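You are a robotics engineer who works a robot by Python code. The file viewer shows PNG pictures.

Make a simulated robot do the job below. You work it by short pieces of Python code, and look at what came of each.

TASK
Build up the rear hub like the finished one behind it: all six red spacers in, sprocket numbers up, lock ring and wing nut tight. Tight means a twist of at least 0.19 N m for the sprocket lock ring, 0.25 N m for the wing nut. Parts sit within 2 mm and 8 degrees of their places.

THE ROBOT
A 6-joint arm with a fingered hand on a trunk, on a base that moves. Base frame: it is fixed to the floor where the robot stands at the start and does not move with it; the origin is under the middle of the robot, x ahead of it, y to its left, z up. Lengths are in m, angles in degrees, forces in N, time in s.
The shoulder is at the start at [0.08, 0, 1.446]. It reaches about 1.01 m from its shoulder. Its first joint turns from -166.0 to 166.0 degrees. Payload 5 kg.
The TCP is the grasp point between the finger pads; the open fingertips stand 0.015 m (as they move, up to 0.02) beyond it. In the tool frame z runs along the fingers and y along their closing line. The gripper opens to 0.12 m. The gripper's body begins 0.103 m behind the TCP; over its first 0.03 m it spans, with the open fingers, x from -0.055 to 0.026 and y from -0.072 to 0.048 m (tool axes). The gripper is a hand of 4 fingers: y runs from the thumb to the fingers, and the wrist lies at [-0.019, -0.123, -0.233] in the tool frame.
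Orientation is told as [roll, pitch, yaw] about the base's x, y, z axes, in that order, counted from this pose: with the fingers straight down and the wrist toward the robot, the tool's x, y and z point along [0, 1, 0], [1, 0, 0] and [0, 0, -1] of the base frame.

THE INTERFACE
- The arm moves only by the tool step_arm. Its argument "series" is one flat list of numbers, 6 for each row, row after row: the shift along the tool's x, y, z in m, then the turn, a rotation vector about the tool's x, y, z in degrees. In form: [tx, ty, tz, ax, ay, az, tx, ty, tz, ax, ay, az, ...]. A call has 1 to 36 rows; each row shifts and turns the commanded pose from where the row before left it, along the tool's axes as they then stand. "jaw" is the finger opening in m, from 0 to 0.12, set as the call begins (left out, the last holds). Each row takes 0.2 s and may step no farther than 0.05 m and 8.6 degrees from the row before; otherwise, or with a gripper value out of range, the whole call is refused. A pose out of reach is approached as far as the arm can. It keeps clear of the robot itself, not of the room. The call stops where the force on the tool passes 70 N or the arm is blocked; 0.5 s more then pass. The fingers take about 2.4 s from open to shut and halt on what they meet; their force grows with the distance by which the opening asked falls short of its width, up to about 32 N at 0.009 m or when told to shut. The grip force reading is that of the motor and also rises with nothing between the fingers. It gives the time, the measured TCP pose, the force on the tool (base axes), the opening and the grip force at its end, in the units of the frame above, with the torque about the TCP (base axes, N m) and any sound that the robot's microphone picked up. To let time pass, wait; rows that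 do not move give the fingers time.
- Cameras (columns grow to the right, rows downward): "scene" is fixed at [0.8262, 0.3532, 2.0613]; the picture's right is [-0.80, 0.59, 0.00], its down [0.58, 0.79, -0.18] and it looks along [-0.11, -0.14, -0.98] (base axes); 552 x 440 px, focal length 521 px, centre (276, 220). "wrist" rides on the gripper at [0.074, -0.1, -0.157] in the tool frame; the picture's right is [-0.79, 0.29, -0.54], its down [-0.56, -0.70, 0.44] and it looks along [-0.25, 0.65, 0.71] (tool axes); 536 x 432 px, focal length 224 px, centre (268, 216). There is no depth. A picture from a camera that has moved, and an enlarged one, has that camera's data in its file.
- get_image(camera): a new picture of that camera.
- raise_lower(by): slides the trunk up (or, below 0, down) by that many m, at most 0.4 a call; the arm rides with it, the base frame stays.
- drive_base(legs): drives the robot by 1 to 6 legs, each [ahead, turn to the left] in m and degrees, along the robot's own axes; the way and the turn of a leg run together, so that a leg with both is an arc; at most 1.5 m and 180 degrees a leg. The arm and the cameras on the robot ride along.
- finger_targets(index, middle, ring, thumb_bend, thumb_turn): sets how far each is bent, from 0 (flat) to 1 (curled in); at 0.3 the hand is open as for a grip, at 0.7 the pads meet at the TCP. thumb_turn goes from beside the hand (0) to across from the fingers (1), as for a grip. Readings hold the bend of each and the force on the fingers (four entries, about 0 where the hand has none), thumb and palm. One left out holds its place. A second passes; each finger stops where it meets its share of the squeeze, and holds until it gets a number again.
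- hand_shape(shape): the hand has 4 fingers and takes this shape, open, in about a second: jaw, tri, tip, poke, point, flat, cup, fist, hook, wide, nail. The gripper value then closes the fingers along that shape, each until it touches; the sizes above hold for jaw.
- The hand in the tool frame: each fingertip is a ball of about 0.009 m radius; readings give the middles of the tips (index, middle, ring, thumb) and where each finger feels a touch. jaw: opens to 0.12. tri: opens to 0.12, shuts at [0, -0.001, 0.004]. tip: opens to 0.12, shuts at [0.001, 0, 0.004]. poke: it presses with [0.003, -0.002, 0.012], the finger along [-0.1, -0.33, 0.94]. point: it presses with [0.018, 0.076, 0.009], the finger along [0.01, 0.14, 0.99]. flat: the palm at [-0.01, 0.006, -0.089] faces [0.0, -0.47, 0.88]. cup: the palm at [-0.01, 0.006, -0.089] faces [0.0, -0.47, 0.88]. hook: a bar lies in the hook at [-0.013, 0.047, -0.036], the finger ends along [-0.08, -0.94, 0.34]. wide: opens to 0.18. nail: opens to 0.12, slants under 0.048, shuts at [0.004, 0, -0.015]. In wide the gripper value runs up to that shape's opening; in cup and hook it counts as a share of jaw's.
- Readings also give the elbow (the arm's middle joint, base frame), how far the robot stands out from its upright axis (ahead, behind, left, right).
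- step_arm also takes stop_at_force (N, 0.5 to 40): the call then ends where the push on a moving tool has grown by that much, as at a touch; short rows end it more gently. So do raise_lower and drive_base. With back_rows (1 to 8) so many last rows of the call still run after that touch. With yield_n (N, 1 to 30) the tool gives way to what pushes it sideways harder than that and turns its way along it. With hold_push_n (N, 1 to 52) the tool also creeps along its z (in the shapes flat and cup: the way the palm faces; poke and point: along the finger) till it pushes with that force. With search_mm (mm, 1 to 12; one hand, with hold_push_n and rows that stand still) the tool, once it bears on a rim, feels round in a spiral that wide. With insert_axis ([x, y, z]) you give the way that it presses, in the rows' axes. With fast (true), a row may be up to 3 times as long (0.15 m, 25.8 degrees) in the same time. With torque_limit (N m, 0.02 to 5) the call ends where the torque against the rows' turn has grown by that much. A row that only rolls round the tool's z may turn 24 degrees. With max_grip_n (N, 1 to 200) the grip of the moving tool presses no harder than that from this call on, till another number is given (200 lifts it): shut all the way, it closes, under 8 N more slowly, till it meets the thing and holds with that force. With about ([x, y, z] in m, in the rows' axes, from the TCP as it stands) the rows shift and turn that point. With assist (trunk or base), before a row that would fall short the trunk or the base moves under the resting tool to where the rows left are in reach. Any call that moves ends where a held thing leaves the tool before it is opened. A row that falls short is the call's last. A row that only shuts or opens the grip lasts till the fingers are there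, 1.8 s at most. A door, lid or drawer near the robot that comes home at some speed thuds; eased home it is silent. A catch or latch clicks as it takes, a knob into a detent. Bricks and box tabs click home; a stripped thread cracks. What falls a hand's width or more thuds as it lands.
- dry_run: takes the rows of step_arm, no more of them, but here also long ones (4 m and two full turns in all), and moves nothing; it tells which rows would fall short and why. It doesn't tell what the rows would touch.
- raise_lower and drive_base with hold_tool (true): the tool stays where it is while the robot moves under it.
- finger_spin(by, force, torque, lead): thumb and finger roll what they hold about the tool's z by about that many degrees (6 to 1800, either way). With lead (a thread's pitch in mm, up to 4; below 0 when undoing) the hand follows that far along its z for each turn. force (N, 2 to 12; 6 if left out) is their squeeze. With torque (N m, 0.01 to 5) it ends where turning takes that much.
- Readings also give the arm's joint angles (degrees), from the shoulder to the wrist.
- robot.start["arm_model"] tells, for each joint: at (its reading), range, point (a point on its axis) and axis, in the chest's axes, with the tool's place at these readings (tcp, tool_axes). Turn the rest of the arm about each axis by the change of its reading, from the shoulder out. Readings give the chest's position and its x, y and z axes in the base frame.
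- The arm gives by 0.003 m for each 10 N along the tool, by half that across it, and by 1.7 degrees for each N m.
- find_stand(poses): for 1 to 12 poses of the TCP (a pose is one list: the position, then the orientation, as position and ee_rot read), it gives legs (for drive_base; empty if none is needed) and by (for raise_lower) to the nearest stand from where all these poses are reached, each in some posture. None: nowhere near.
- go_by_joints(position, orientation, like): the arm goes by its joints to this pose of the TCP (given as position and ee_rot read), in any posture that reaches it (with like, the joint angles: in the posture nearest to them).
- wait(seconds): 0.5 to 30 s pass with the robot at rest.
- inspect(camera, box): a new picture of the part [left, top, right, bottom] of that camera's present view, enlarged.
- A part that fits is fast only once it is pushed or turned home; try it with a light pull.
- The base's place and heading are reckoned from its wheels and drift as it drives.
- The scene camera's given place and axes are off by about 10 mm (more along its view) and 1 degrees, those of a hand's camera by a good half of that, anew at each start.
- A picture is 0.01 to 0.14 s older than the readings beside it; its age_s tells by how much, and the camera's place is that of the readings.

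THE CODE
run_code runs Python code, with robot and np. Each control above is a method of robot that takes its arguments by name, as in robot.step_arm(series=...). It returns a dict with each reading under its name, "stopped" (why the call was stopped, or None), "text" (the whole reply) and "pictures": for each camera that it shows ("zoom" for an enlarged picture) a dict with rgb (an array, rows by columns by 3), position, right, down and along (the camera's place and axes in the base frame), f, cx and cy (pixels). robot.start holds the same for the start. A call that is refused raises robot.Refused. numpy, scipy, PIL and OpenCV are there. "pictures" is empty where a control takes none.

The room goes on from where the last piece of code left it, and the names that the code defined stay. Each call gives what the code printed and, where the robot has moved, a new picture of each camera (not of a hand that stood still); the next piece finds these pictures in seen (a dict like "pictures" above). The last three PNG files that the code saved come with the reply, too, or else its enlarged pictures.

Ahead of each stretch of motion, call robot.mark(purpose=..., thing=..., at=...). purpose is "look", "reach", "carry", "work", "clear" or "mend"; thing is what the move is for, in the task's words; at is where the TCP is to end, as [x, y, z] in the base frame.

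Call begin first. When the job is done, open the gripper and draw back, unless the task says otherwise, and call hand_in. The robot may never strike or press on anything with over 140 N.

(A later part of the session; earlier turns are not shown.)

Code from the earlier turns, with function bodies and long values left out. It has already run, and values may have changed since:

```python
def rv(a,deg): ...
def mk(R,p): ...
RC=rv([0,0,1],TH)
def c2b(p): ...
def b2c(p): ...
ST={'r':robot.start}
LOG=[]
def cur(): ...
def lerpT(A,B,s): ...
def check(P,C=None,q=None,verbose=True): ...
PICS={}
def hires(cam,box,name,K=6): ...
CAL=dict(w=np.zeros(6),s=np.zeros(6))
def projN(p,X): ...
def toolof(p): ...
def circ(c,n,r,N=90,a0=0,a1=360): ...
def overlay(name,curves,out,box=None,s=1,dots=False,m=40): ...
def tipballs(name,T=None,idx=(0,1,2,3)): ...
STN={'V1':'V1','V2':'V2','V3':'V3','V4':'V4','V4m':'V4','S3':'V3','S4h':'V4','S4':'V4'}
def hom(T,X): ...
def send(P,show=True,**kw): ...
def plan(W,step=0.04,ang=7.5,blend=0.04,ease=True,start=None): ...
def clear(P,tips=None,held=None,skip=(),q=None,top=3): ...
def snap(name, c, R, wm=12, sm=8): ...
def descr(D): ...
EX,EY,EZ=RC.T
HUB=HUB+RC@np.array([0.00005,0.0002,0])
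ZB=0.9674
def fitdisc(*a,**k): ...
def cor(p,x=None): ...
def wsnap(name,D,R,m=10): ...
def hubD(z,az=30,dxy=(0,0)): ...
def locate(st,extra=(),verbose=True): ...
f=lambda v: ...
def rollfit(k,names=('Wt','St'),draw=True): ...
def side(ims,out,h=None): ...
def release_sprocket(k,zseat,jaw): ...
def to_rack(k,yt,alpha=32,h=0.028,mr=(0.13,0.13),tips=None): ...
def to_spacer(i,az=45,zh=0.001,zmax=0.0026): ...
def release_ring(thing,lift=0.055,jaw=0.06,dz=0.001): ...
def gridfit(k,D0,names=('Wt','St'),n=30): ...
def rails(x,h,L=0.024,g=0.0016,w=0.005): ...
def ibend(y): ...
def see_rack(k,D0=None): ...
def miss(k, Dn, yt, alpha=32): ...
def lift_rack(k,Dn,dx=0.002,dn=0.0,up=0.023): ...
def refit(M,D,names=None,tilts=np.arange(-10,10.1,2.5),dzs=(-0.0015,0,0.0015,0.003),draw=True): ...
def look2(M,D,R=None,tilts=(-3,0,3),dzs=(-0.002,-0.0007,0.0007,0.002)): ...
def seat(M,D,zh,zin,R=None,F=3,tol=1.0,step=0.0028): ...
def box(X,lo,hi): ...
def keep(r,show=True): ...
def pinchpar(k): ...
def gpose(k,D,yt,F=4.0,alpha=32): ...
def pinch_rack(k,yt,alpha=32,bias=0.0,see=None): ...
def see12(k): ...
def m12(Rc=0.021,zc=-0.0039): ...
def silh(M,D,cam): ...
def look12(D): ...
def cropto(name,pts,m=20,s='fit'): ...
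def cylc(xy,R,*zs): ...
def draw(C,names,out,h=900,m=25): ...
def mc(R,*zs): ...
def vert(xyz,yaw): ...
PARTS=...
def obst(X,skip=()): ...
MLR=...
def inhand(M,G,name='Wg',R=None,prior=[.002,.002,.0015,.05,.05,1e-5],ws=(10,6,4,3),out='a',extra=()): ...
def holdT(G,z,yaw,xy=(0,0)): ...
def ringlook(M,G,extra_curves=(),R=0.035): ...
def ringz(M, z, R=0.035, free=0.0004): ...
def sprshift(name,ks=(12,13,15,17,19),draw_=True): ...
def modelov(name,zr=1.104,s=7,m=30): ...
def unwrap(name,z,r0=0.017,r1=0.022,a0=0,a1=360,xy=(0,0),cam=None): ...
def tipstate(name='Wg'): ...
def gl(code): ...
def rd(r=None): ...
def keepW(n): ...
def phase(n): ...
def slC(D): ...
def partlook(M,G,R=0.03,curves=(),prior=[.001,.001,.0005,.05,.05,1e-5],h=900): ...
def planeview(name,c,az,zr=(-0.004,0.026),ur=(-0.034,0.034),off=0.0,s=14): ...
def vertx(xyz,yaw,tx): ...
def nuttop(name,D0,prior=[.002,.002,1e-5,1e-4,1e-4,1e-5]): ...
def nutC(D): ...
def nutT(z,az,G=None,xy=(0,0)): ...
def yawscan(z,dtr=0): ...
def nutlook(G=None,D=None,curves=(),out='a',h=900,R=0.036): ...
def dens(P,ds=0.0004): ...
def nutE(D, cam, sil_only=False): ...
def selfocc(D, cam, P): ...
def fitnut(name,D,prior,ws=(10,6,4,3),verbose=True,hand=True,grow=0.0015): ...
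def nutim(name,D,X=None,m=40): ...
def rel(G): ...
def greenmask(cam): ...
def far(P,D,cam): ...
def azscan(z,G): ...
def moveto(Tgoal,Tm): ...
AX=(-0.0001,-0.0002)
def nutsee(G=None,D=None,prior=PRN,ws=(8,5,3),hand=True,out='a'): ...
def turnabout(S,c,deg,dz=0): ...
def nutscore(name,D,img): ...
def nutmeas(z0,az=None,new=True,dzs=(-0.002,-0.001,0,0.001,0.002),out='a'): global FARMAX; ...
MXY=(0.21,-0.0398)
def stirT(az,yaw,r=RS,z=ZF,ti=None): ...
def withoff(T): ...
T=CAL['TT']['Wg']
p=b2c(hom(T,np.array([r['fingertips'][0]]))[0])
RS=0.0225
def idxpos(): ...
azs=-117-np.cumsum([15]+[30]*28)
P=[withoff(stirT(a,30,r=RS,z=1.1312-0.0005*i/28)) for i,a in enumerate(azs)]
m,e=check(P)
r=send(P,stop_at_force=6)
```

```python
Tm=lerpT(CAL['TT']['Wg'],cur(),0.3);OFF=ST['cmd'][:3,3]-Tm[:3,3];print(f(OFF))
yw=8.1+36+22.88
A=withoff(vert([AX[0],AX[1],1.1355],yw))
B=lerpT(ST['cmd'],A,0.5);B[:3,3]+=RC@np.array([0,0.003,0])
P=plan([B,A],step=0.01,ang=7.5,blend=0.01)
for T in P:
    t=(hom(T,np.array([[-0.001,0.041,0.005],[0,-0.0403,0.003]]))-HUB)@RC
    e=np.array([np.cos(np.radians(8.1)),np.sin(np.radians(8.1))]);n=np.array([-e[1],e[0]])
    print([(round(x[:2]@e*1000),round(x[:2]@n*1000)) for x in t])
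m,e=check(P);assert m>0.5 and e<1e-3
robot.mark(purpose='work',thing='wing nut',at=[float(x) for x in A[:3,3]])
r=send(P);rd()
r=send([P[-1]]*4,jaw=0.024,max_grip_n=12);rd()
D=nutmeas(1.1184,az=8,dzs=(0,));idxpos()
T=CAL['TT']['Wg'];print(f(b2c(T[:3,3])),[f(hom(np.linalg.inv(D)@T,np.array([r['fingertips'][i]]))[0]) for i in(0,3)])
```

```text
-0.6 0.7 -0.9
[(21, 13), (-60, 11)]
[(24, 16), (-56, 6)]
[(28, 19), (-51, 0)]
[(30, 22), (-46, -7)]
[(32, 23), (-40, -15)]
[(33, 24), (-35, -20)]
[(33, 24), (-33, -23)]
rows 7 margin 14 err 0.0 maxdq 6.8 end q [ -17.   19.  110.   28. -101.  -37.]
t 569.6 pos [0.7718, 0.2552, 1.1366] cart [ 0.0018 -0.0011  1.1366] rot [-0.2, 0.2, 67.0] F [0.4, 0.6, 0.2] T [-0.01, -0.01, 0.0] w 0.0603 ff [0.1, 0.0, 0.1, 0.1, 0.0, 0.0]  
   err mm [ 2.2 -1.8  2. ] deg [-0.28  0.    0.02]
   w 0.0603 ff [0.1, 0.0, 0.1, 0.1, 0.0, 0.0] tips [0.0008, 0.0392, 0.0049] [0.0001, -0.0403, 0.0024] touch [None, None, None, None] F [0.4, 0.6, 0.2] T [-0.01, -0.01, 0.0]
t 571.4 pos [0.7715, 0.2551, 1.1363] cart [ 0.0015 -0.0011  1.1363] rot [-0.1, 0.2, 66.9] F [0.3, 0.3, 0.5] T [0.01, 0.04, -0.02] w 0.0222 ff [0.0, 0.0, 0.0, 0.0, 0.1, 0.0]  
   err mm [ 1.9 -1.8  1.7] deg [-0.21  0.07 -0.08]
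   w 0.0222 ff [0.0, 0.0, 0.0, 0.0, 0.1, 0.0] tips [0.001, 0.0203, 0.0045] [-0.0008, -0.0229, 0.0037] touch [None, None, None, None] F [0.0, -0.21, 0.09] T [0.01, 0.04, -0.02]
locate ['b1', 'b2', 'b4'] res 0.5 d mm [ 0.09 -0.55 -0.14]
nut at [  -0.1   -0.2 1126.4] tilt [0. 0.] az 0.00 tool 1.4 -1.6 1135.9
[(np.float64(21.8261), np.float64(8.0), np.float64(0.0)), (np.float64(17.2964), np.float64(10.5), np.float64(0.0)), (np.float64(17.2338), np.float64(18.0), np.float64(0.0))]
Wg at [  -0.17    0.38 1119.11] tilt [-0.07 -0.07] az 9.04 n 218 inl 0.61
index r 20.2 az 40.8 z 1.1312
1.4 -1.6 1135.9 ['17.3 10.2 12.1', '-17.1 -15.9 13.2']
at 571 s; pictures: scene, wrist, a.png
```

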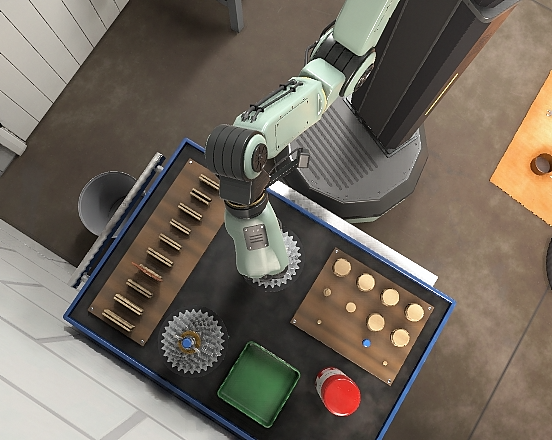

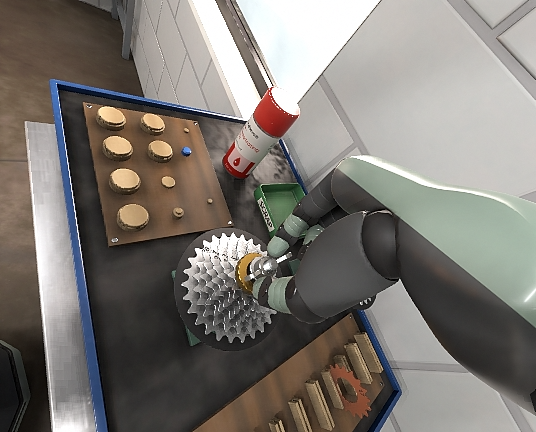

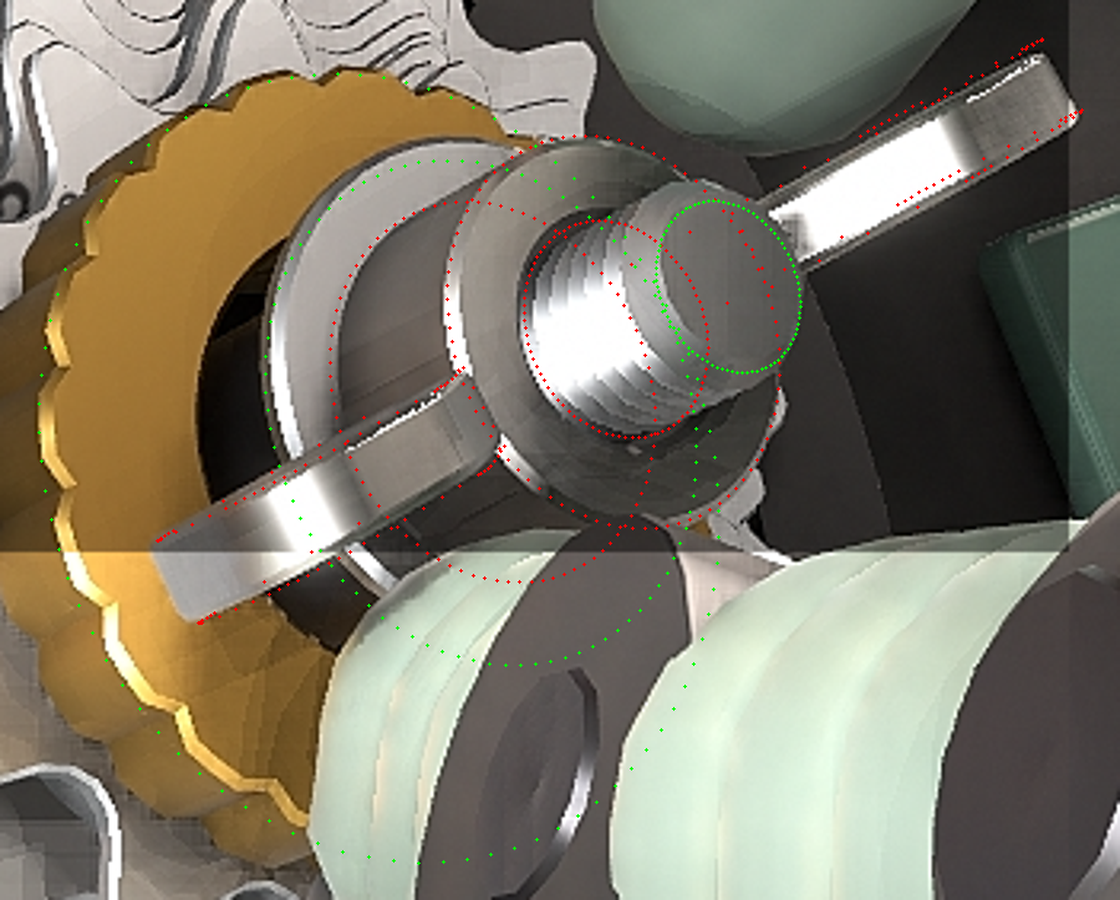

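```python
S0=ST['cmd'].copy();S1=S0.copy();S1[:3,3]+=RC@np.array([-0.0004,0.0024,0])
c=S1[:3,3]+S1[:3,:3]@np.array([0,-0.0012,0])
P=[turnabout(lerpT(S0,S1,0.6),c,-1.5),turnabout(S1,c,-4)]+[turnabout(S1,c,-a) for a in np.arange(6,40.1,2)]
m,e=check(P);assert m>0.5 and e<1e-3
r=send(P,torque_limit=0.33);rd()
def axtorque(r=None):
    r=ST['r'] if r is None else r;d=np.array(r['position'])-c2b([*AX,1.13]);return r['ft_torque'][2]+np.cross(d,r['ft_force'])[2]
print('twist about the axle',round(axtorque(),3))
D=nutmeas(1.1184,az=0,dzs=(0,));T=CAL['TT']['Wg'];print(f(b2c(T[:3,3])),[f(hom(np.linalg.inv(D)@T,np.array([r['fingertips'][i]]))[0]) for i in(0,3)])
```

```text
rows 20 margin 14 err 0.0 maxdq 2.3 end q [-27.  13. 118.   0. -95.  -0.]
t 575.9 pos [0.7691, 0.2572, 1.1357] cart [0.0001 0.0017 1.1357] rot [-0.1, -0.3, 27.1] F [-0.1, 0.0, 3.2] T [0.01, 0.03, 0.18] w 0.021 ff [4.9, 0.0, 0.0, 0.0, 5.1, 0.0]  
   err mm [ 0.6 -0.6  1.1] deg [-0.08 -0.31  0.12]
   w 0.021 ff [4.9, 0.0, 0.0, 0.0, 5.1, 0.0] tips [0.002, 0.0172, 0.0038] [-0.0052, -0.0218, 0.0031] touch [[-0.005, 0.0144, 0.0044], None, None, [0.0029, -0.0187, 0.0005]] F [-0.1, 0.0, 3.2] T [0.01, 0.03, 0.18]
twist about the axle 0.18
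locate ['b1', 'b3', 'b4', 'mL'] res 0.4 d mm [0.45 0.12 0.31]
nut at [  -0.1   -0.2 1126.4] tilt [0. 0.] az 0.00 tool -0.2 1.3 1135.7
[(np.float64(20.0808), np.float64(-15.0), np.float64(0.0)), (np.float64(16.0235), np.float64(-12.5), np.float64(0.0)), (np.float64(14.0321), np.float64(2.5), np.float64(0.0))]
Wg at [  -0.04   -0.03 1118.15] tilt [-0.12  0.01] az 345.41 n 230 inl 0.69
-0.2 1.3 1135.7 ['15.2 8.6 13.7', '-19.4 -10.7 14.4']
at 576 s; pictures: scene, wrist, a.png
```

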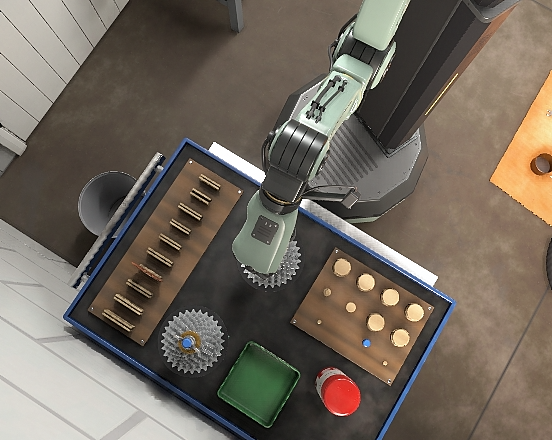

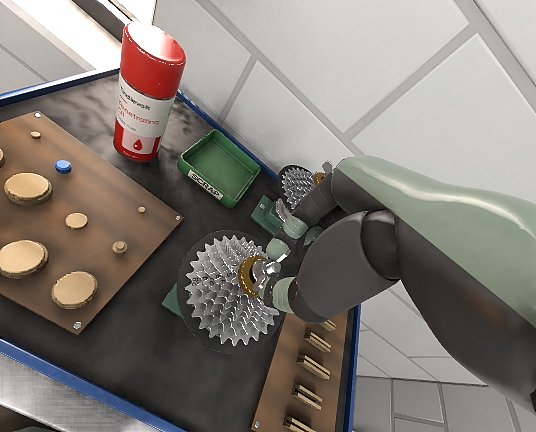

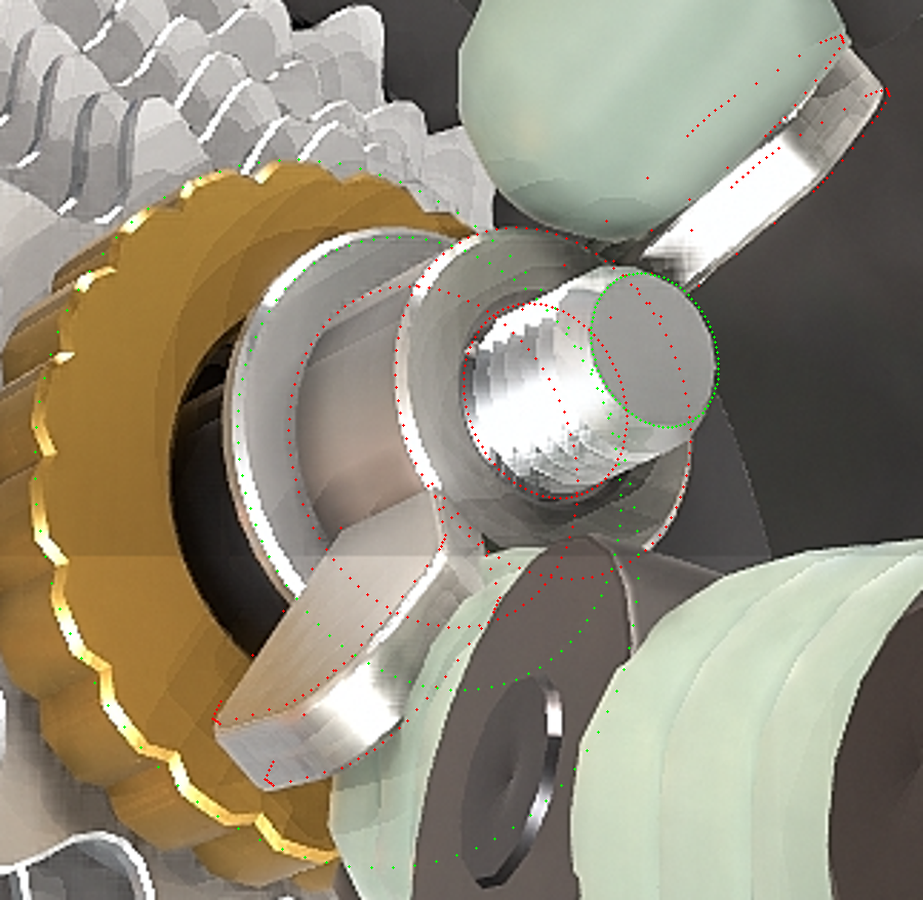

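```python
S1=ST['cmd'].copy();c=S1[:3,3]+S1[:3,:3]@np.array([-0.0015,-0.0005,0])
P=[turnabout(S1,c,-a) for a in np.arange(2.5,52.6,2.5)]
m,e=check(P);assert m>0.5 and e<1e-3
r=send(P,torque_limit=0.16);rd()
print('twist about the axle',round(axtorque(),3))
D=nutmeas(1.1182,dzs=(0,));T=CAL['TT']['Wg'];print(f(b2c(T[:3,3])),[f(hom(np.linalg.inv(D)@T,np.array([r['fingertips'][i]]))[0]) for i in(0,3)])
```

```text
rows 21 margin 7 err 0.0 maxdq 2.8 end q [ -40.   19.  110.  -35. -108.   48.]
t 582.4 pos [0.771, 0.258, 1.1356] cart [0.0022 0.0017 1.1356] rot [0.0, -0.1, -25.0] F [-2.3, -3.1, -0.1] T [0.09, -0.01, 0.34] w 0.023 ff [6.3, 0.0, 0.1, 0.0, 9.8, 0.1]  
   err mm [1.6 0.3 1. ] deg [-0.07 -0.07  0.52]
   w 0.023 ff [6.3, 0.0, 0.1, 0.0, 9.8, 0.1] tips [0.0023, 0.0196, 0.0042] [-0.008, -0.0217, 0.0028] touch [[-0.0053, 0.0179, 0.0046], None, None, [0.0, -0.0219, -0.0007]] F [-2.3, -3.1, -0.1] T [0.09, -0.01, 0.34]
twist about the axle 0.342
locate ['rnl', 'b4', 'mL'] res 0.6 d mm [ 1.4  -1.26 -0.05]
nut at [  -0.1   -0.2 1126.2] tilt [0. 0.] az 0.00 tool 1.9 1.7 1136.3
[(np.float64(18.5169), np.float64(120.0), np.float64(0.0)), (np.float64(15.7851), np.float64(122.5), np.float64(0.0)), (np.float64(14.7131), np.float64(110.0), np.float64(0.0))]
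Wg at [  -0.34   -0.14 1118.35] tilt [-0.11  0.02] az 120.51 n 234 inl 0.75
1.9 1.7 1136.3 ['-18.3 -9.1 13.7', '20.0 9.4 15.2']
at 582 s; pictures: scene, wrist, a.png
```

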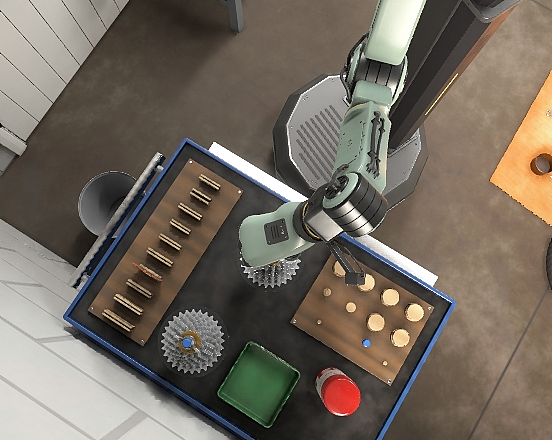

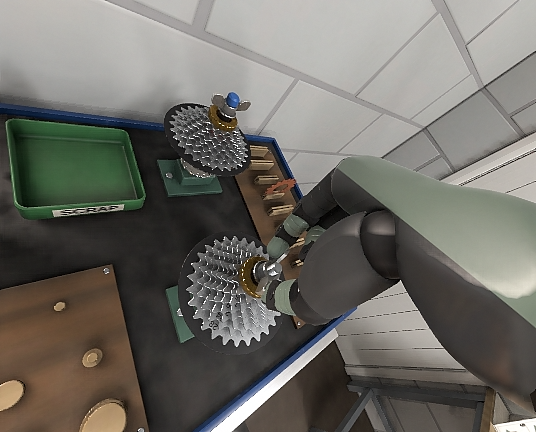

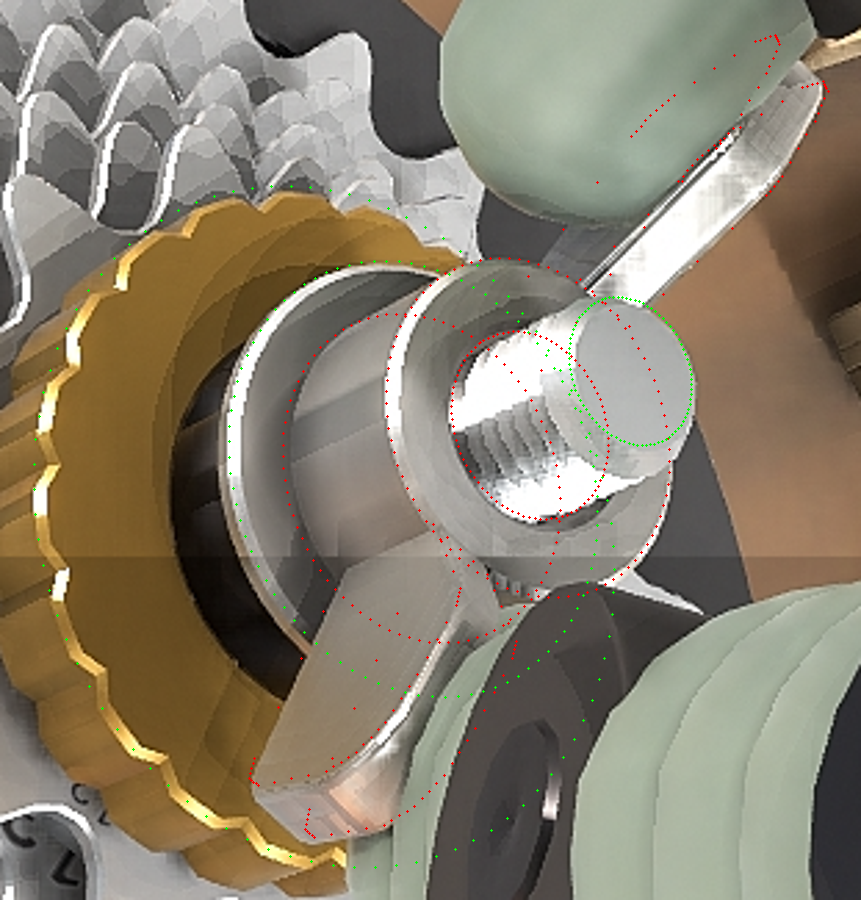

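```python
keepW('N3');DN3=D.copy()
def stackfit(name,xy,naz,hand,znut=1.1183):
    # camera error is taken up by the nut's xy; the ring is then fitted on that same axis
    Dn,X=fitnut(name,hubD(znut,naz,xy),[.002,.002,1e-5,.002,.002,.1],grow=-0.002,ws=(6,4,3,2),hand=hand,verbose=False);c=b2c(Dn[:3,3])
    extra=[]
    for s in np.linspace(-0.027,0.027,19): extra+=[np.r_[hom(Dn,np.array([[s,0,z]]))[0],0.004] for z in(0.008,0.013,0.018) if abs(s)>0.009]
    extra+=[np.r_[hom(Dn,np.array([[0,0,z]]))[0],R] for z,R in((0,0.0128),(0.006,0.010),(-0.005,0.009),(0.012,0.010))]
    Dr=fitdisc(MLR,hubD(1.1053,30,c[:2]),[name],hand=hand,ws=(5,3,2),wsig=1e-5,prior=[1e-5,1e-5,.002,1e-4,1e-4,1e-5],verbose=False,extra=extra)
    print(name,'nut',f(c),'az',descr(Dn).split('az')[1],'ring z',round(Dr[2,3]*1000,2),'ring-nut',round((Dr[2,3]-Dn[2,3])*1000,2))
    P_,_=silh(MLR,Dr,cor(name));return overlay(name,[hom(Dr,P_),X],None,s='fit',m=25,dots=True)
FARMAX=0.03
ims=[stackfit('N3',AX,120.5,True)]
wsnap('M3',hubD(1.12,0,MXY),0.04,12);STN['M3']='N3'
for n in('M3','V1','V2'): ims.append(stackfit(n,MXY,88,False))
side(ims,'a',h=520)
```

```text
N3 nut -0.3 -0.2 1118.3 az  120.40 ring z 1105.18 ring-nut -13.12
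M3 nut 210.7 -40.9 1118.3 az  88.96 ring z 1104.91 ring-nut -13.39
V1 nut 211.3 -40.1 1118.3 az  87.09 ring z 1105.24 ring-nut -13.06
V2 nut 208.1 -40.0 1118.3 az  83.82 ring z 1105.88 ring-nut -12.42
at 582 s; pictures: a.png
```

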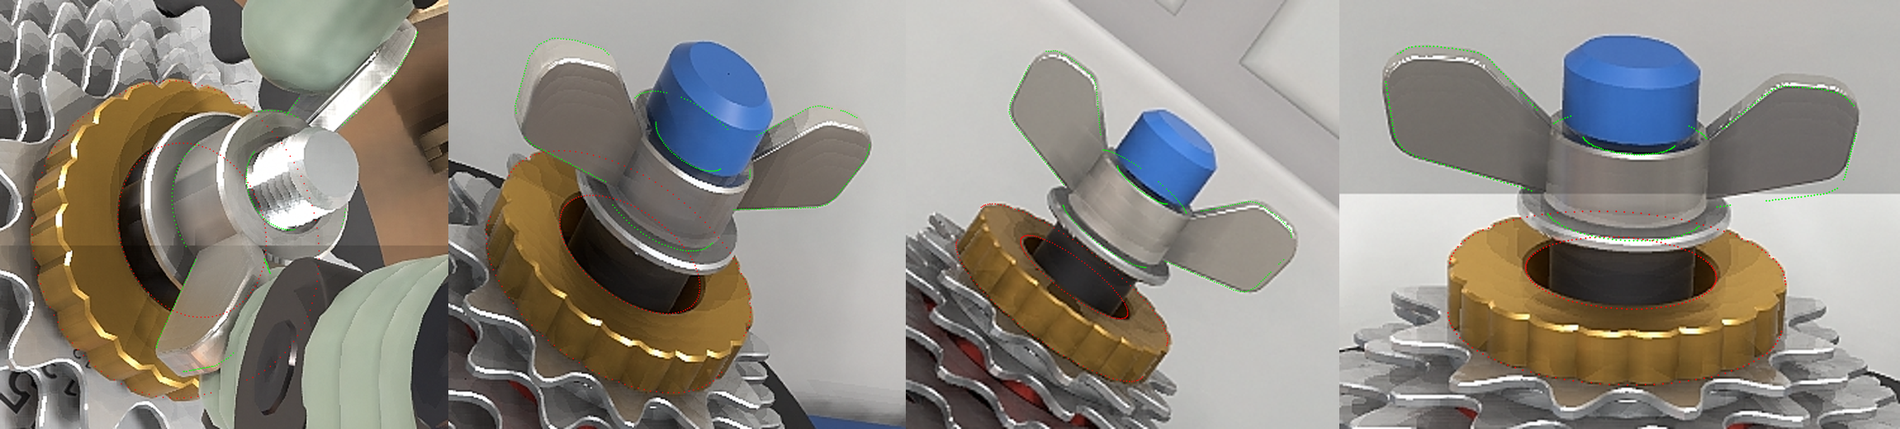

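```python
print([ (L['clock'],L['width'],L['fingertips'][0],L['fingertips'][3]) for L in LOG if L.get('shape')=='nail'][:10])
CP=np.array([0.0375,0.2546])
hires('scene',[352,328,382,358],'Scap')
C=cylc(CP,0.0082,ZB,0.9762)+cylc(CP,0.0063,0.9782)
names=[n for n in('Scap','Wp1','Wp2','Wp3','Wp4') if (lambda U,s:(U.min()>0 and U[:,0].max()<s[1] and U[:,1].max()<s[0]))(projN(cor(n),np.vstack(C)),PICS[n]['rgb'].shape)];print(names)
draw(C,names,'a',h=600)
draw(cylc(MXY,0.0082,1.1305,1.1393)+cylc(MXY,0.0063,1.1413),['M3','V2'],'b',h=600)
```

```text
[]
['Scap', 'Wp2', 'Wp3', 'Wp4']
at 582 s; pictures: a.png, b.png
```

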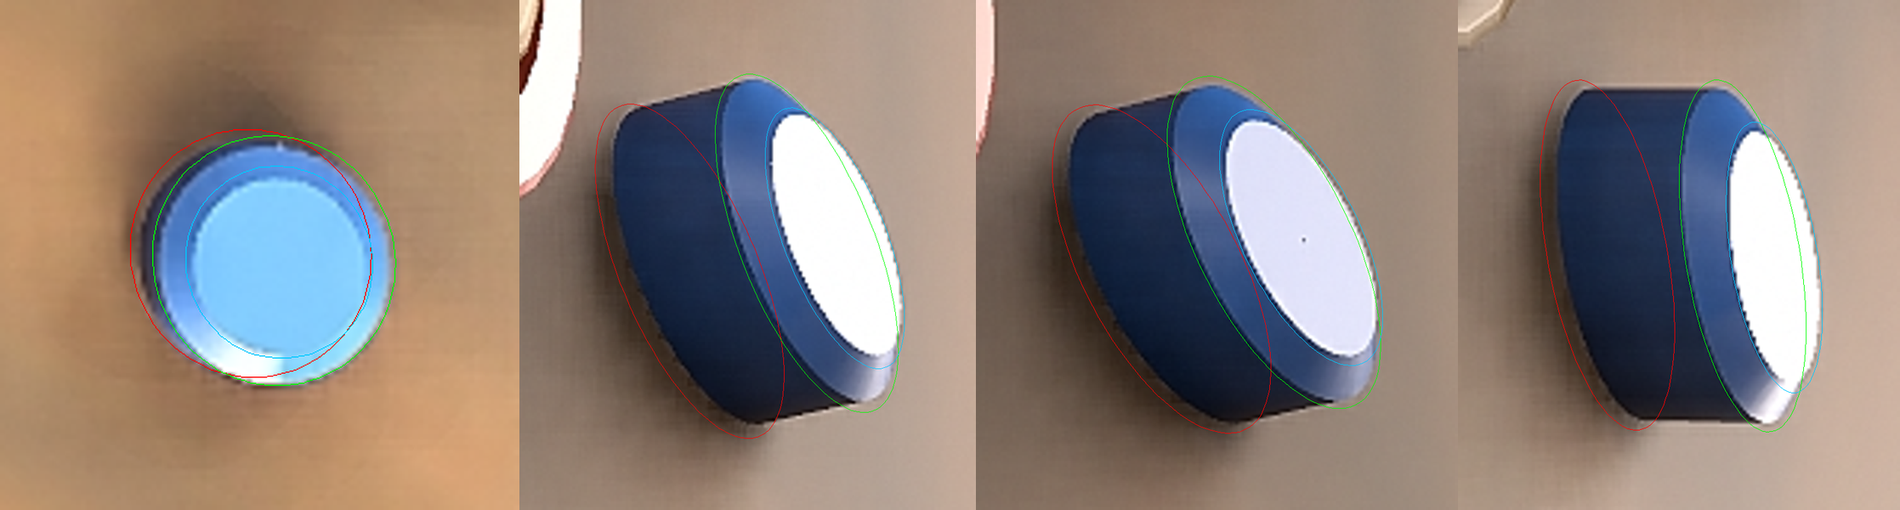

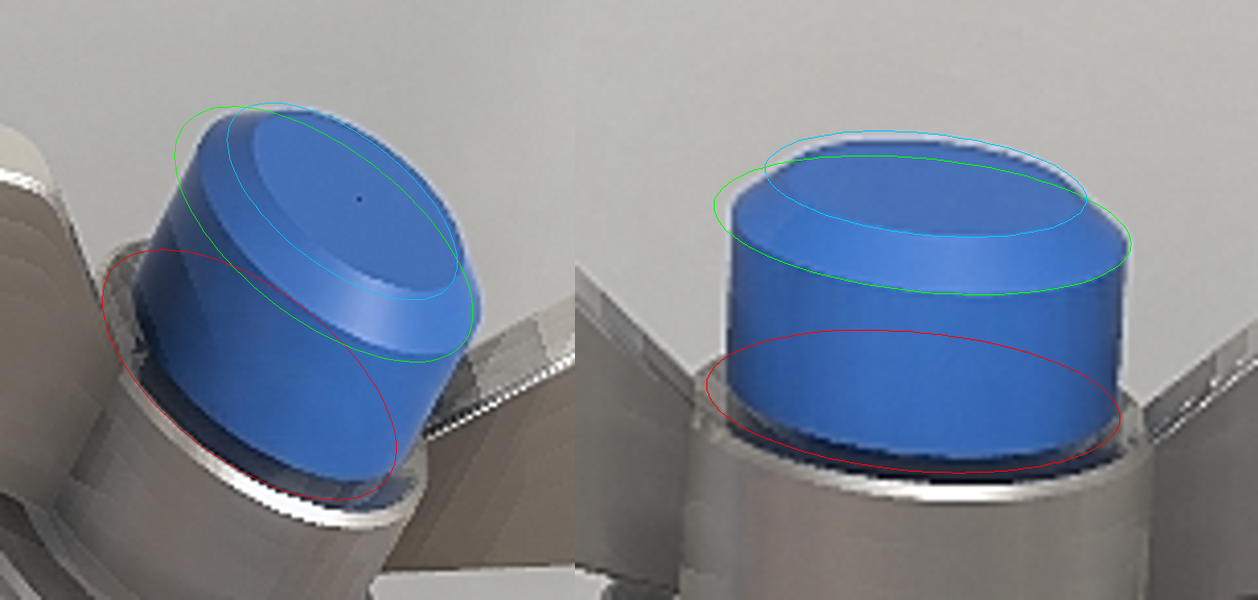

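```python
robot.mark(purpose='clear',thing='wing nut',at=[float(x) for x in vert([0,0,1.175],10)[:3,3]])
S1=ST['cmd'].copy();c=S1[:3,3]+S1[:3,:3]@np.array([-0.002,0,0])
P=[turnabout(S1,c,a,dz) for a,dz in((5,0),(12,0),(19,0),(25,0.004),(31,0.014),(35,0.026),(37,0.033))]
m,e=check(P);assert m>0.5 and e<1e-3
r=send(P,max_grip_n=200);rd()
r=keep(robot.hand_shape(shape='nail'));rd();print(r['fingertips'],r['bend'])
D=nutmeas(1.1182,az=120,dzs=(0,))
```

```text
rows 7 margin 9 err 0.0 maxdq 6.2 end q [ -32.   17.  121.  -12. -102.   14.]
t 584.2 pos [0.7695, 0.2583, 1.1684] cart [0.0009 0.0026 1.1684] rot [-0.3, 0.0, 11.4] F [0.8, -0.7, 0.1] T [-0.02, 0.01, -0.02] w 0.0221 ff [0.1, 0.1, 0.0, 0.0, 0.0, 0.0]  
   err mm [1.4 0.6 0.8] deg [-0.29  0.06 -0.08]
   w 0.0221 ff [0.1, 0.1, 0.0, 0.0, 0.0, 0.0] tips [0.001, 0.0208, 0.005] [-0.0002, -0.0222, 0.0033] touch [None, None, None, None] F [0.8, -0.7, 0.1] T [-0.02, 0.01, -0.02]
t 585.1 pos [0.7698, 0.2583, 1.1683] cart [0.0012 0.0025 1.1683] rot [-0.3, 0.0, 11.3] F [-0.1, -0.4, 0.2] T [0.02, 0.02, 0.03] w 0.1151 ff [0.1, 0.1, 0.0, 0.0, 0.1, 0.1]  
   w 0.1151 ff [0.1, 0.1, 0.0, 0.0, 0.1, 0.1] tips [0.0004, 0.0681, 0.0034] [-0.0001, -0.0699, 0.0018] touch [None, None, None, None] F [-0.1, -0.4, 0.2] T [0.02, 0.02, 0.03]
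[[0.0004, 0.0681, 0.0034], [-0.013, -0.0033, -0.0564], [-0.0329, -0.0083, -0.065], [-0.0001, -0.0699, 0.0018]] [0.3, 0.93, 0.95, 0.33, 0.98]
locate ['rnl', 'b1', 'b4', 'mL', 'mR'] res 1.3 d mm [0.4  0.22 0.17]
nut at [  -0.1   -0.2 1126.2] tilt [0. 0.] az 0.00 tool 0.5 1.4 1168.8
[(np.float64(23.9428), np.float64(122.5), np.float64(0.0)), (np.float64(17.7328), np.float64(120.0), np.float64(0.0)), (np.float64(15.3798), np.float64(130.0), np.float64(0.0))]
Wg at [  -0.07   -0.06 1117.87] tilt [-0.12  0.11] az 121.69 n 259 inl 0.76
at 585 s; pictures: scene, wrist, a.png
```

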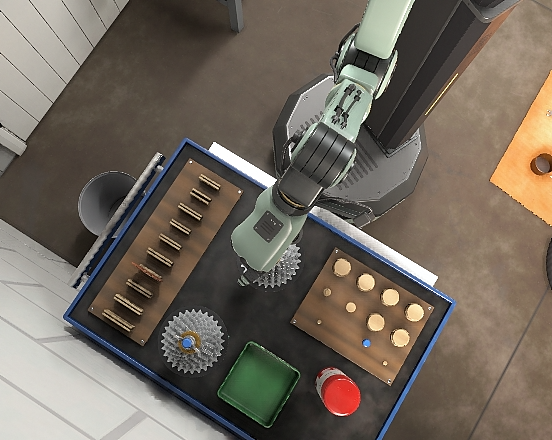

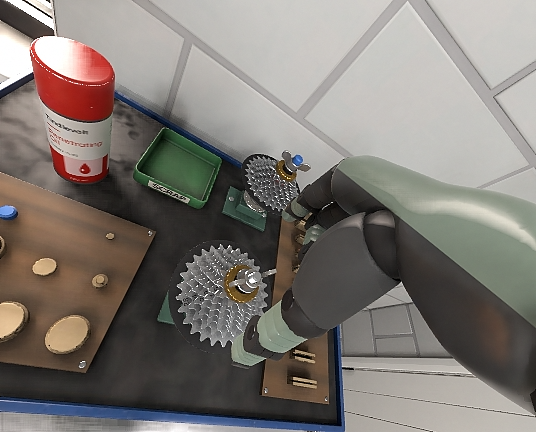

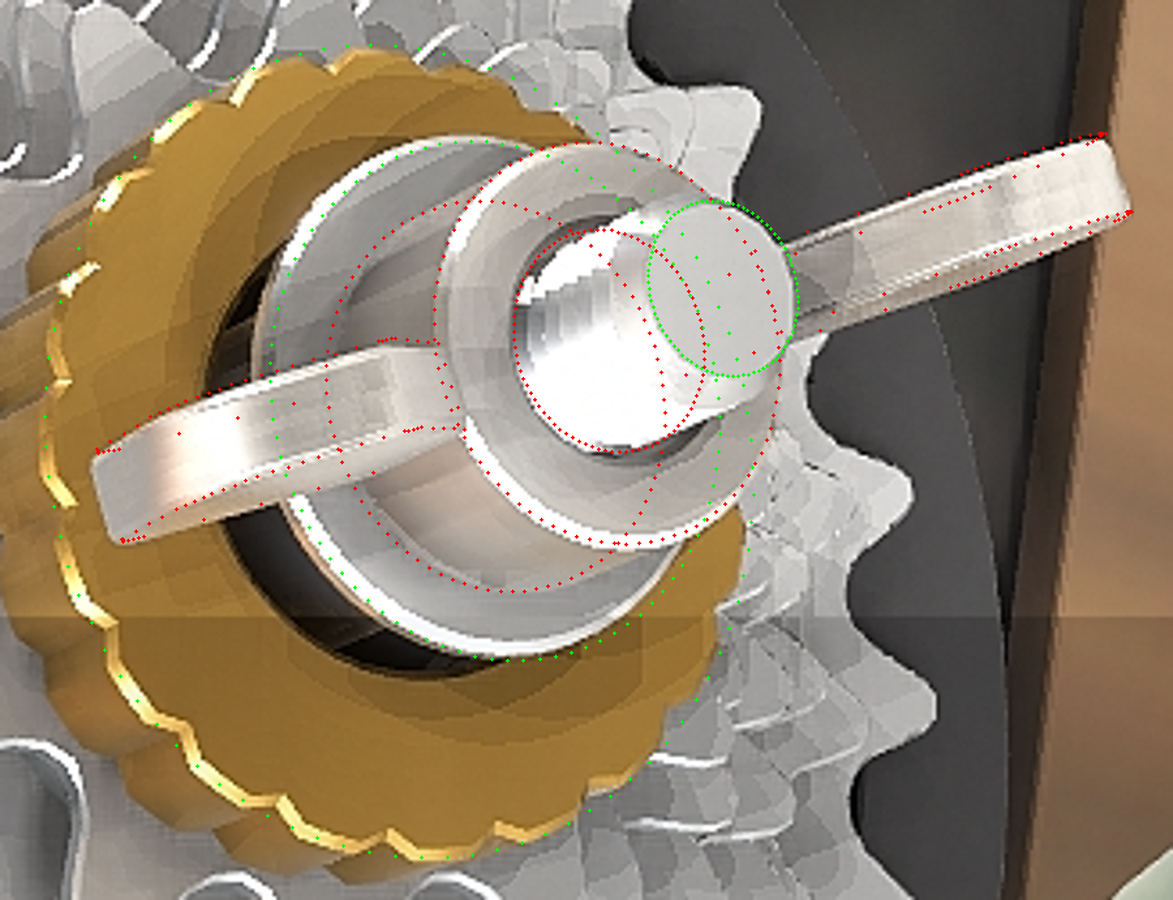

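```python
tipsN=[[0.002,0.023,-0.006],[-0.013,-0.003,-0.06],[-0.033,-0.008,-0.069],[0.002,-0.023,-0.008]]
for yaw in(65,75,85,95):
    print(yaw,end=' ');clear([vert([*CP,0.972],yaw)],tips=tipsN,top=3,skip=('table','cap'))
yaw=82
W=[vert([0.0,0.10,1.172],40),vert([CP[0]-0.015,CP[1]-0.015,1.09],yaw-6),vert([*CP,1.025],yaw),vert([*CP,0.992],yaw)]
P=plan(W,step=0.04)
m,e=check(P);assert m>1 and e<1e-3
clear(P[:7],top=3);clear(P[5:],tips=tipsN,top=4)
```

```text
65 clear: [(('hand', 'pegs'), 0.4, 0), (('hand', 'can'), 2.1, 0), (('hand', 'tray'), 90.1, 0)]
75 clear: [(('hand', 'pegs'), 3.9, 0), (('hand', 'can'), 4.6, 0), (('hand', 'tray'), 95.2, 0)]
85 clear: [(('hand', 'can'), 7.0, 0), (('hand', 'pegs'), 7.7, 0), (('arm', 'axle'), 87.5, 0)]
95 clear: [(('hand', 'can'), 10.8, 0), (('hand', 'pegs'), 11.8, 0), (('arm', 'axle'), 77.7, 0)]
rows 13 margin 13 err 0.0 maxdq 8.2 end q [-43.  26.  73.  24. -70. -41.]
clear: [(('hand', 'can'), 37.4, 6), (('hand', 'axle'), 58.1, 0), (('hand', 'st10'), 63.1, 0)]
clear: [(('hand', 'can'), 6.1, 6), (('hand', 'pegs'), 14.8, 7), (('hand', 'cap'), 15.8, 7), (('hand', 'table'), 21.5, 7)]
at 585 s; pictures: none, as the robot has not moved
```

```python
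yaw=100
W=[vert([0.0,0.09,1.172],48),vert([CP[0]-0.022,CP[1]-0.025,1.10],yaw-12),vert([CP[0]-0.003,CP[1],1.025],yaw),vert([*CP,0.992],yaw)]
P=plan(W,step=0.04)
m,e=check(P);assert m>1 and e<1e-3
clear(P[:7],top=3);clear(P[5:],tips=tipsN,top=4)
robot.mark(purpose='reach',thing='blue cap',at=[float(x) for x in vert([*CP,0.972],yaw)[:3,3]])
r=send(P,jaw=0.026);rd();print(r['fingertips'],r['bend'])
snap('90',c2b([*CP,0.98]),0.04);T=locate('W90');print(f(b2c(T[:3,3])))
def capC(D): return [hom(D,circ(np.array([0,0,z]),EZ,R)) for z,R in((0.0102,0.0058),(0.0082,0.0078),(0,0.0078))]
DC=hubD(0.968,0,CP)
for i in (0,3): print(i,f(b2c(hom(T,np.array([r['fingertips'][i]]))[0])-[*CP,ZB]))
side([overlay('W90',capC(DC)+tipballs('W90',T,idx=(0,3)),None,s='fit',m=45)],'a',h=900)
```

```text
rows 15 margin 13 err 0.0 maxdq 10.1 end q [-41.  32.  64.  32. -77. -61.]
clear: [(('hand', 'axle'), 58.0, 0), (('hand', 'st10'), 63.0, 0), (('hand', 'st9'), 66.7, 0)]
clear: [(('hand', 'can'), 11.4, 9), (('hand', 'cap'), 15.8, 9), (('hand', 'pegs'), 20.0, 9), (('hand', 'table'), 21.5, 9)]
t 588.5 pos [0.7073, 0.5052, 0.9916] cart [0.0396 0.2543 0.9916] rot [0.1, 0.1, 99.7] F [-0.4, 0.0, 0.2] T [0.01, 0.02, 0.01] w 0.0259 ff [0.1, 0.1, 0.0, 0.1, 0.1, 0.0]  
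   err mm [ 2.1 -0.3 -0.4] deg [-0.07  0.12 -0.3 ]
   w 0.0259 ff [0.1, 0.1, 0.0, 0.1, 0.1, 0.0] tips [0.0037, 0.0221, -0.0155] [0.003, -0.023, -0.0179] touch [None, None, None, None] F [-0.4, 0.0, 0.2] T [0.01, 0.02, 0.01]
[[0.0037, 0.0221, -0.0155], [-0.0112, -0.0048, -0.0542], [-0.0342, -0.0089, -0.0653], [0.003, -0.023, -0.0179]] [0.72, 0.93, 0.95, 0.48, 1.0]
locate ['b2'] res 0.4 d mm [0.75 0.35 0.17]
40.1 253.0 992.0
0 4.0 20.7 40.0
3 -5.7 -23.3 42.5
at 588 s; pictures: scene, wrist, a.png
```

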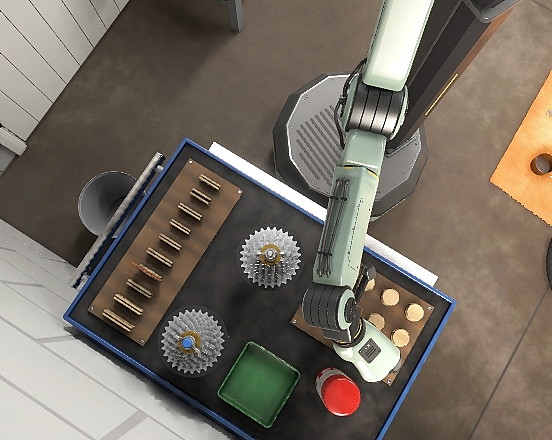

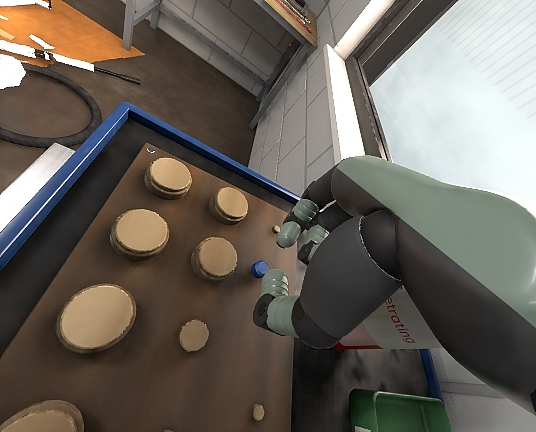

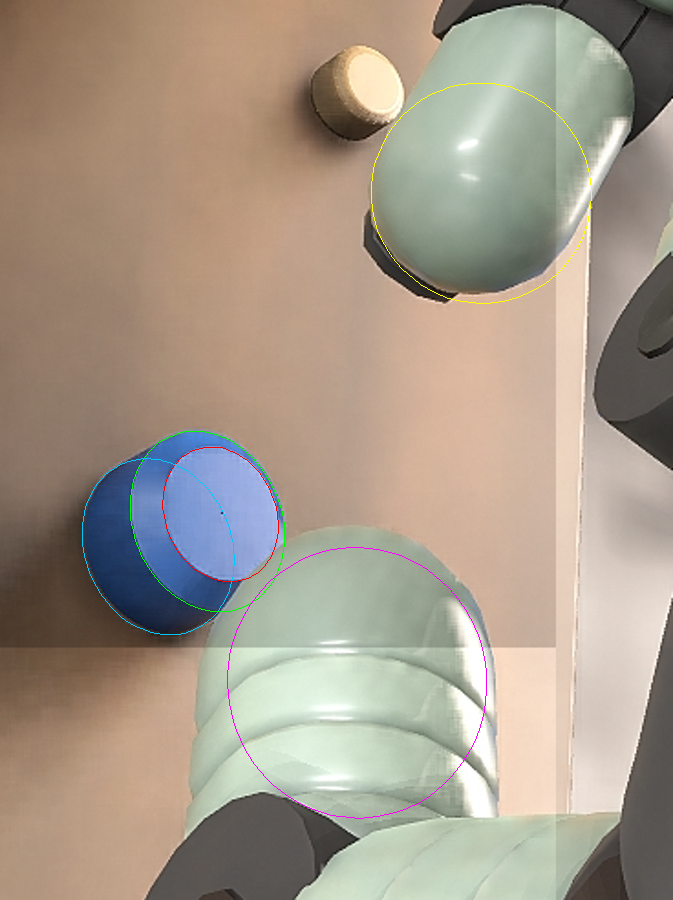

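```python
U=ST['cmd'].copy();U[:3,3]+=RC@np.array([0.0006,0.0009,-0.020])
P=[lerpT(ST['cmd'],U,0.45),U]
clear([vert([CP[0]+0.003,CP[1],0.961],100)],top=4,skip=('table','cap'))
r=send(P,show=False)
P=[]
for dz in(0.003,0.003,0.002,0.002,0.002,0.001): U=U.copy();U[2,3]-=dz;P.append(U)
r=send(P,stop_at_force=2);rd()
snap('91',c2b([*CP,0.975]),0.04);T=locate('W91');print(f(b2c(T[:3,3])))
for i in (0,3): print(i,f(b2c(hom(T,np.array([r['fingertips'][i]]))[0])-[*CP,ZB]))
side([overlay('W91',capC(DC)+tipballs('W91',T,idx=(0,3)),None,s='fit',m=45)],'a',h=900)
```

```text
clear: [(('hand', 'can'), 8.5, 0), (('hand', 'pegs'), 15.5, 0), (('arm', 'axle'), 69.9, 0), (('arm', 'can'), 74.1, 0)]
t 591.2 pos [0.7067, 0.5075, 0.9617] cart [0.0399 0.2566 0.9617] rot [0.2, 0.1, 99.7] F [-0.5, -1.4, 2.0] T [0.01, 0.02, 0.0] w 0.0259 ff [1.5, 0.0, 0.0, 0.0, 0.0, 0.0] STOP stopped in row 6: the force on the tool changed by as much as was asked; the commanded pose now lies on the row's line, as far along as the tool got
   w 0.0259 ff [1.5, 0.0, 0.0, 0.0, 0.0, 0.0] tips [0.0037, 0.0221, -0.0155] [0.003, -0.023, -0.0179] touch [[0.0089, 0.0174, -0.0053], None, None, None] F [-0.5, -1.4, 2.0] T [0.01, 0.02, 0.0]
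locate ['b2'] res 0.3 d mm [0.6  0.21 0.1 ]
41.4 253.4 963.0
0 5.4 21.2 11.1
3 -4.2 -22.9 13.6
at 591 s; pictures: scene, wrist, a.png
```

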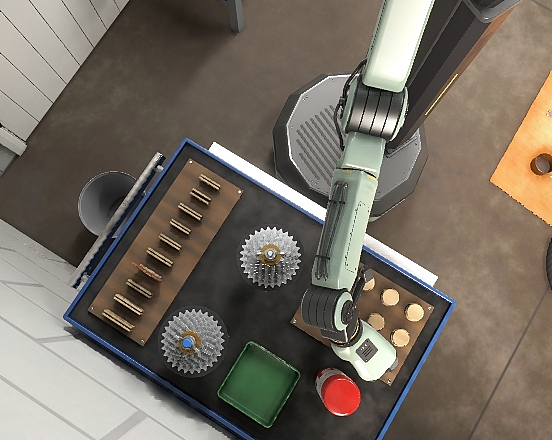

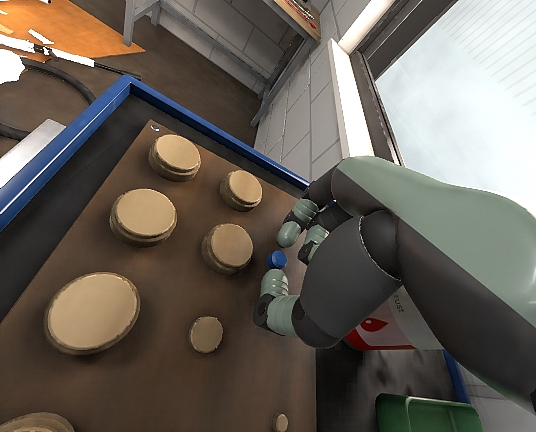

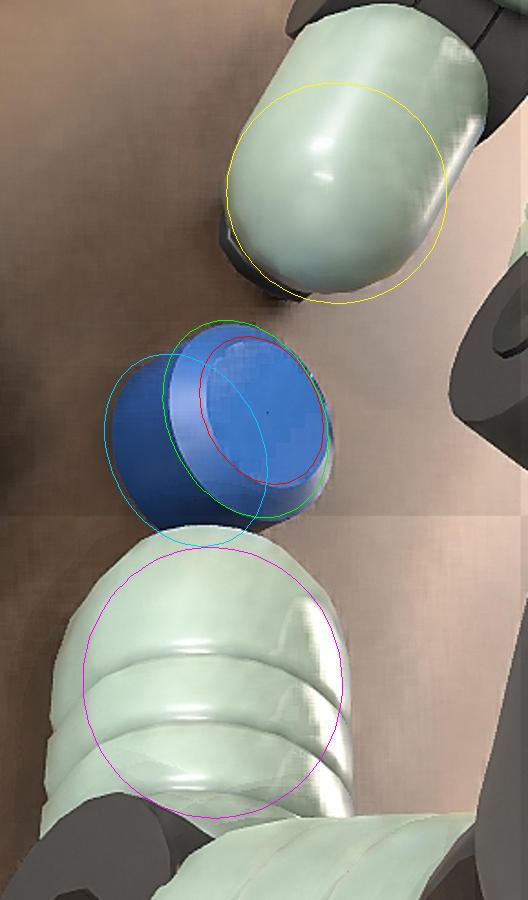

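```python
S0=ST['cmd'].copy();c=np.array([0.004,0.017,-0.0053]);R=rv([1,0,0],-1.5)
T=S0@mk(R,c-R@c)
r=send([T]*5,jaw=0.004,max_grip_n=5,hold_push_n=2.5);rd();print(r['bend'])
snap('92',c2b([*CP,0.975]),0.04);T=locate('W92');print(f(b2c(T[:3,3])))
for i in (0,3): print(i,f(b2c(hom(T,np.array([r['fingertips'][i]]))[0])-[*CP,ZB]))
side([overlay('W92',capC(DC)+tipballs('W92',T,idx=(0,3)),None,s='fit',m=45)],'a',h=900)
```

```text
t 592.7 pos [0.7064, 0.5059, 0.9612] cart [0.039  0.2553 0.9612] rot [0.0, -1.4, 99.7] F [-0.7, 0.3, 1.7] T [0.01, 0.01, 0.03] w 0.0108 ff [4.1, 0.1, 0.0, 0.0, 2.9, 0.0]  
   w 0.0108 ff [4.1, 0.1, 0.0, 0.0, 2.9, 0.0] tips [0.005, 0.0114, -0.0157] [0.0028, -0.0176, -0.0179] touch [[0.0067, 0.006, -0.0126], None, None, [0.0029, -0.0102, -0.0151]] F [0.02, 0.0, 1.4] T [0.01, 0.01, 0.03]
[0.74, 0.97, 0.98, 0.48, 1.0]
locate ['b2'] res 0.3 d mm [-0.1   0.38  0.44]
40.7 253.3 962.6
0 0.8 10.6 11.2
3 -3.7 -18.2 12.7
at 593 s; pictures: scene, wrist, a.png
```

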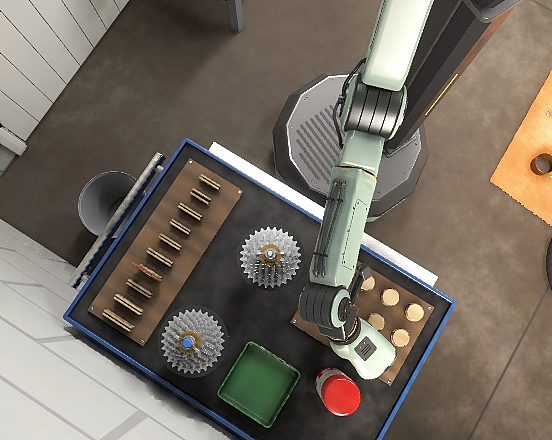

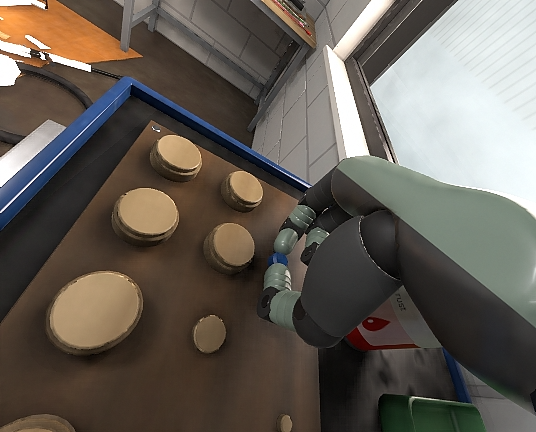

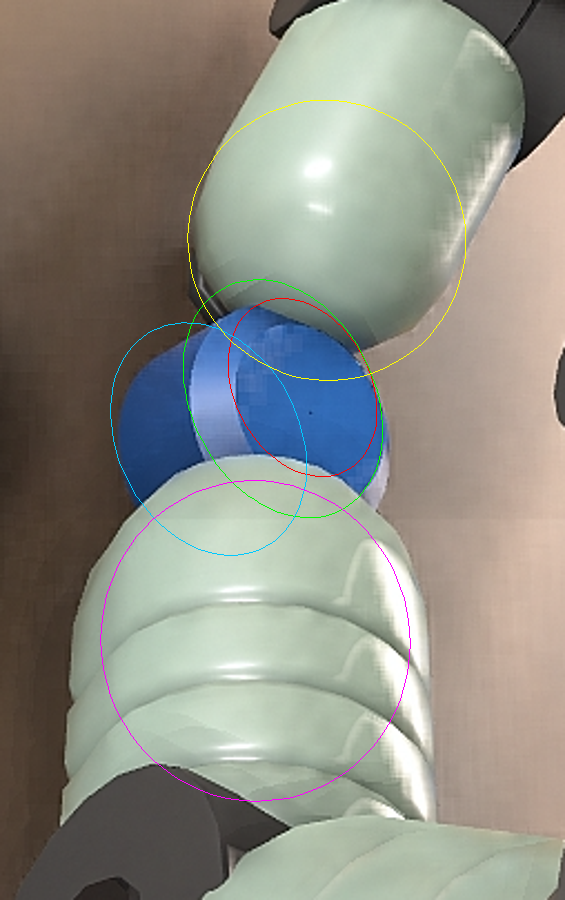

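```python
PARTS.pop('cap',None)
TG=CAL['TT']['W92'].copy()
robot.mark(purpose='carry',thing='blue cap',at=[float(x) for x in vert([0,0,1.125],53)[:3,3]])
S0=ST['cmd'].copy();P=[]
for dz in (0.002,0.0055):
    U=S0.copy();U[2,3]+=dz;P.append(U)
r=send(P);rd()
GC=np.linalg.inv(TG)@hubD(0.968,0,CP+[0.0003,-0.0006]);print(f(GC[:3,3]))
snap('93',c2b([*CP,0.98]),0.03);STN.pop('W93');T=toolof('W93')
side([overlay('W92',capC(TG@GC),None,s='fit',m=45),overlay('W93',capC(T@GC),None,s='fit',m=45)],'a',h=800)
```

```text
t 593.5 pos [0.708, 0.5067, 0.9662] cart [0.0408 0.2554 0.9662] rot [0.0, -1.4, 99.7] F [0.7, -0.3, 1.0] T [-0.04, -0.02, 0.0] w 0.0102 ff [3.6, 0.0, 0.0, 0.0, 3.5, 0.0]  
   err mm [ 1.8  0.1 -0.5] deg [0. 0. 0.]
   w 0.0102 ff [3.6, 0.0, 0.0, 0.0, 3.5, 0.0] tips [0.0047, 0.0128, -0.0146] [0.0027, -0.0162, -0.0166] touch [[0.0045, 0.006, -0.013], None, None, [0.0034, -0.0096, -0.0142]] F [0.7, -0.3, 1.0] T [-0.04, -0.02, 0.0]
3.0 0.1 -5.4
at 593 s; pictures: scene, wrist, a.png
```

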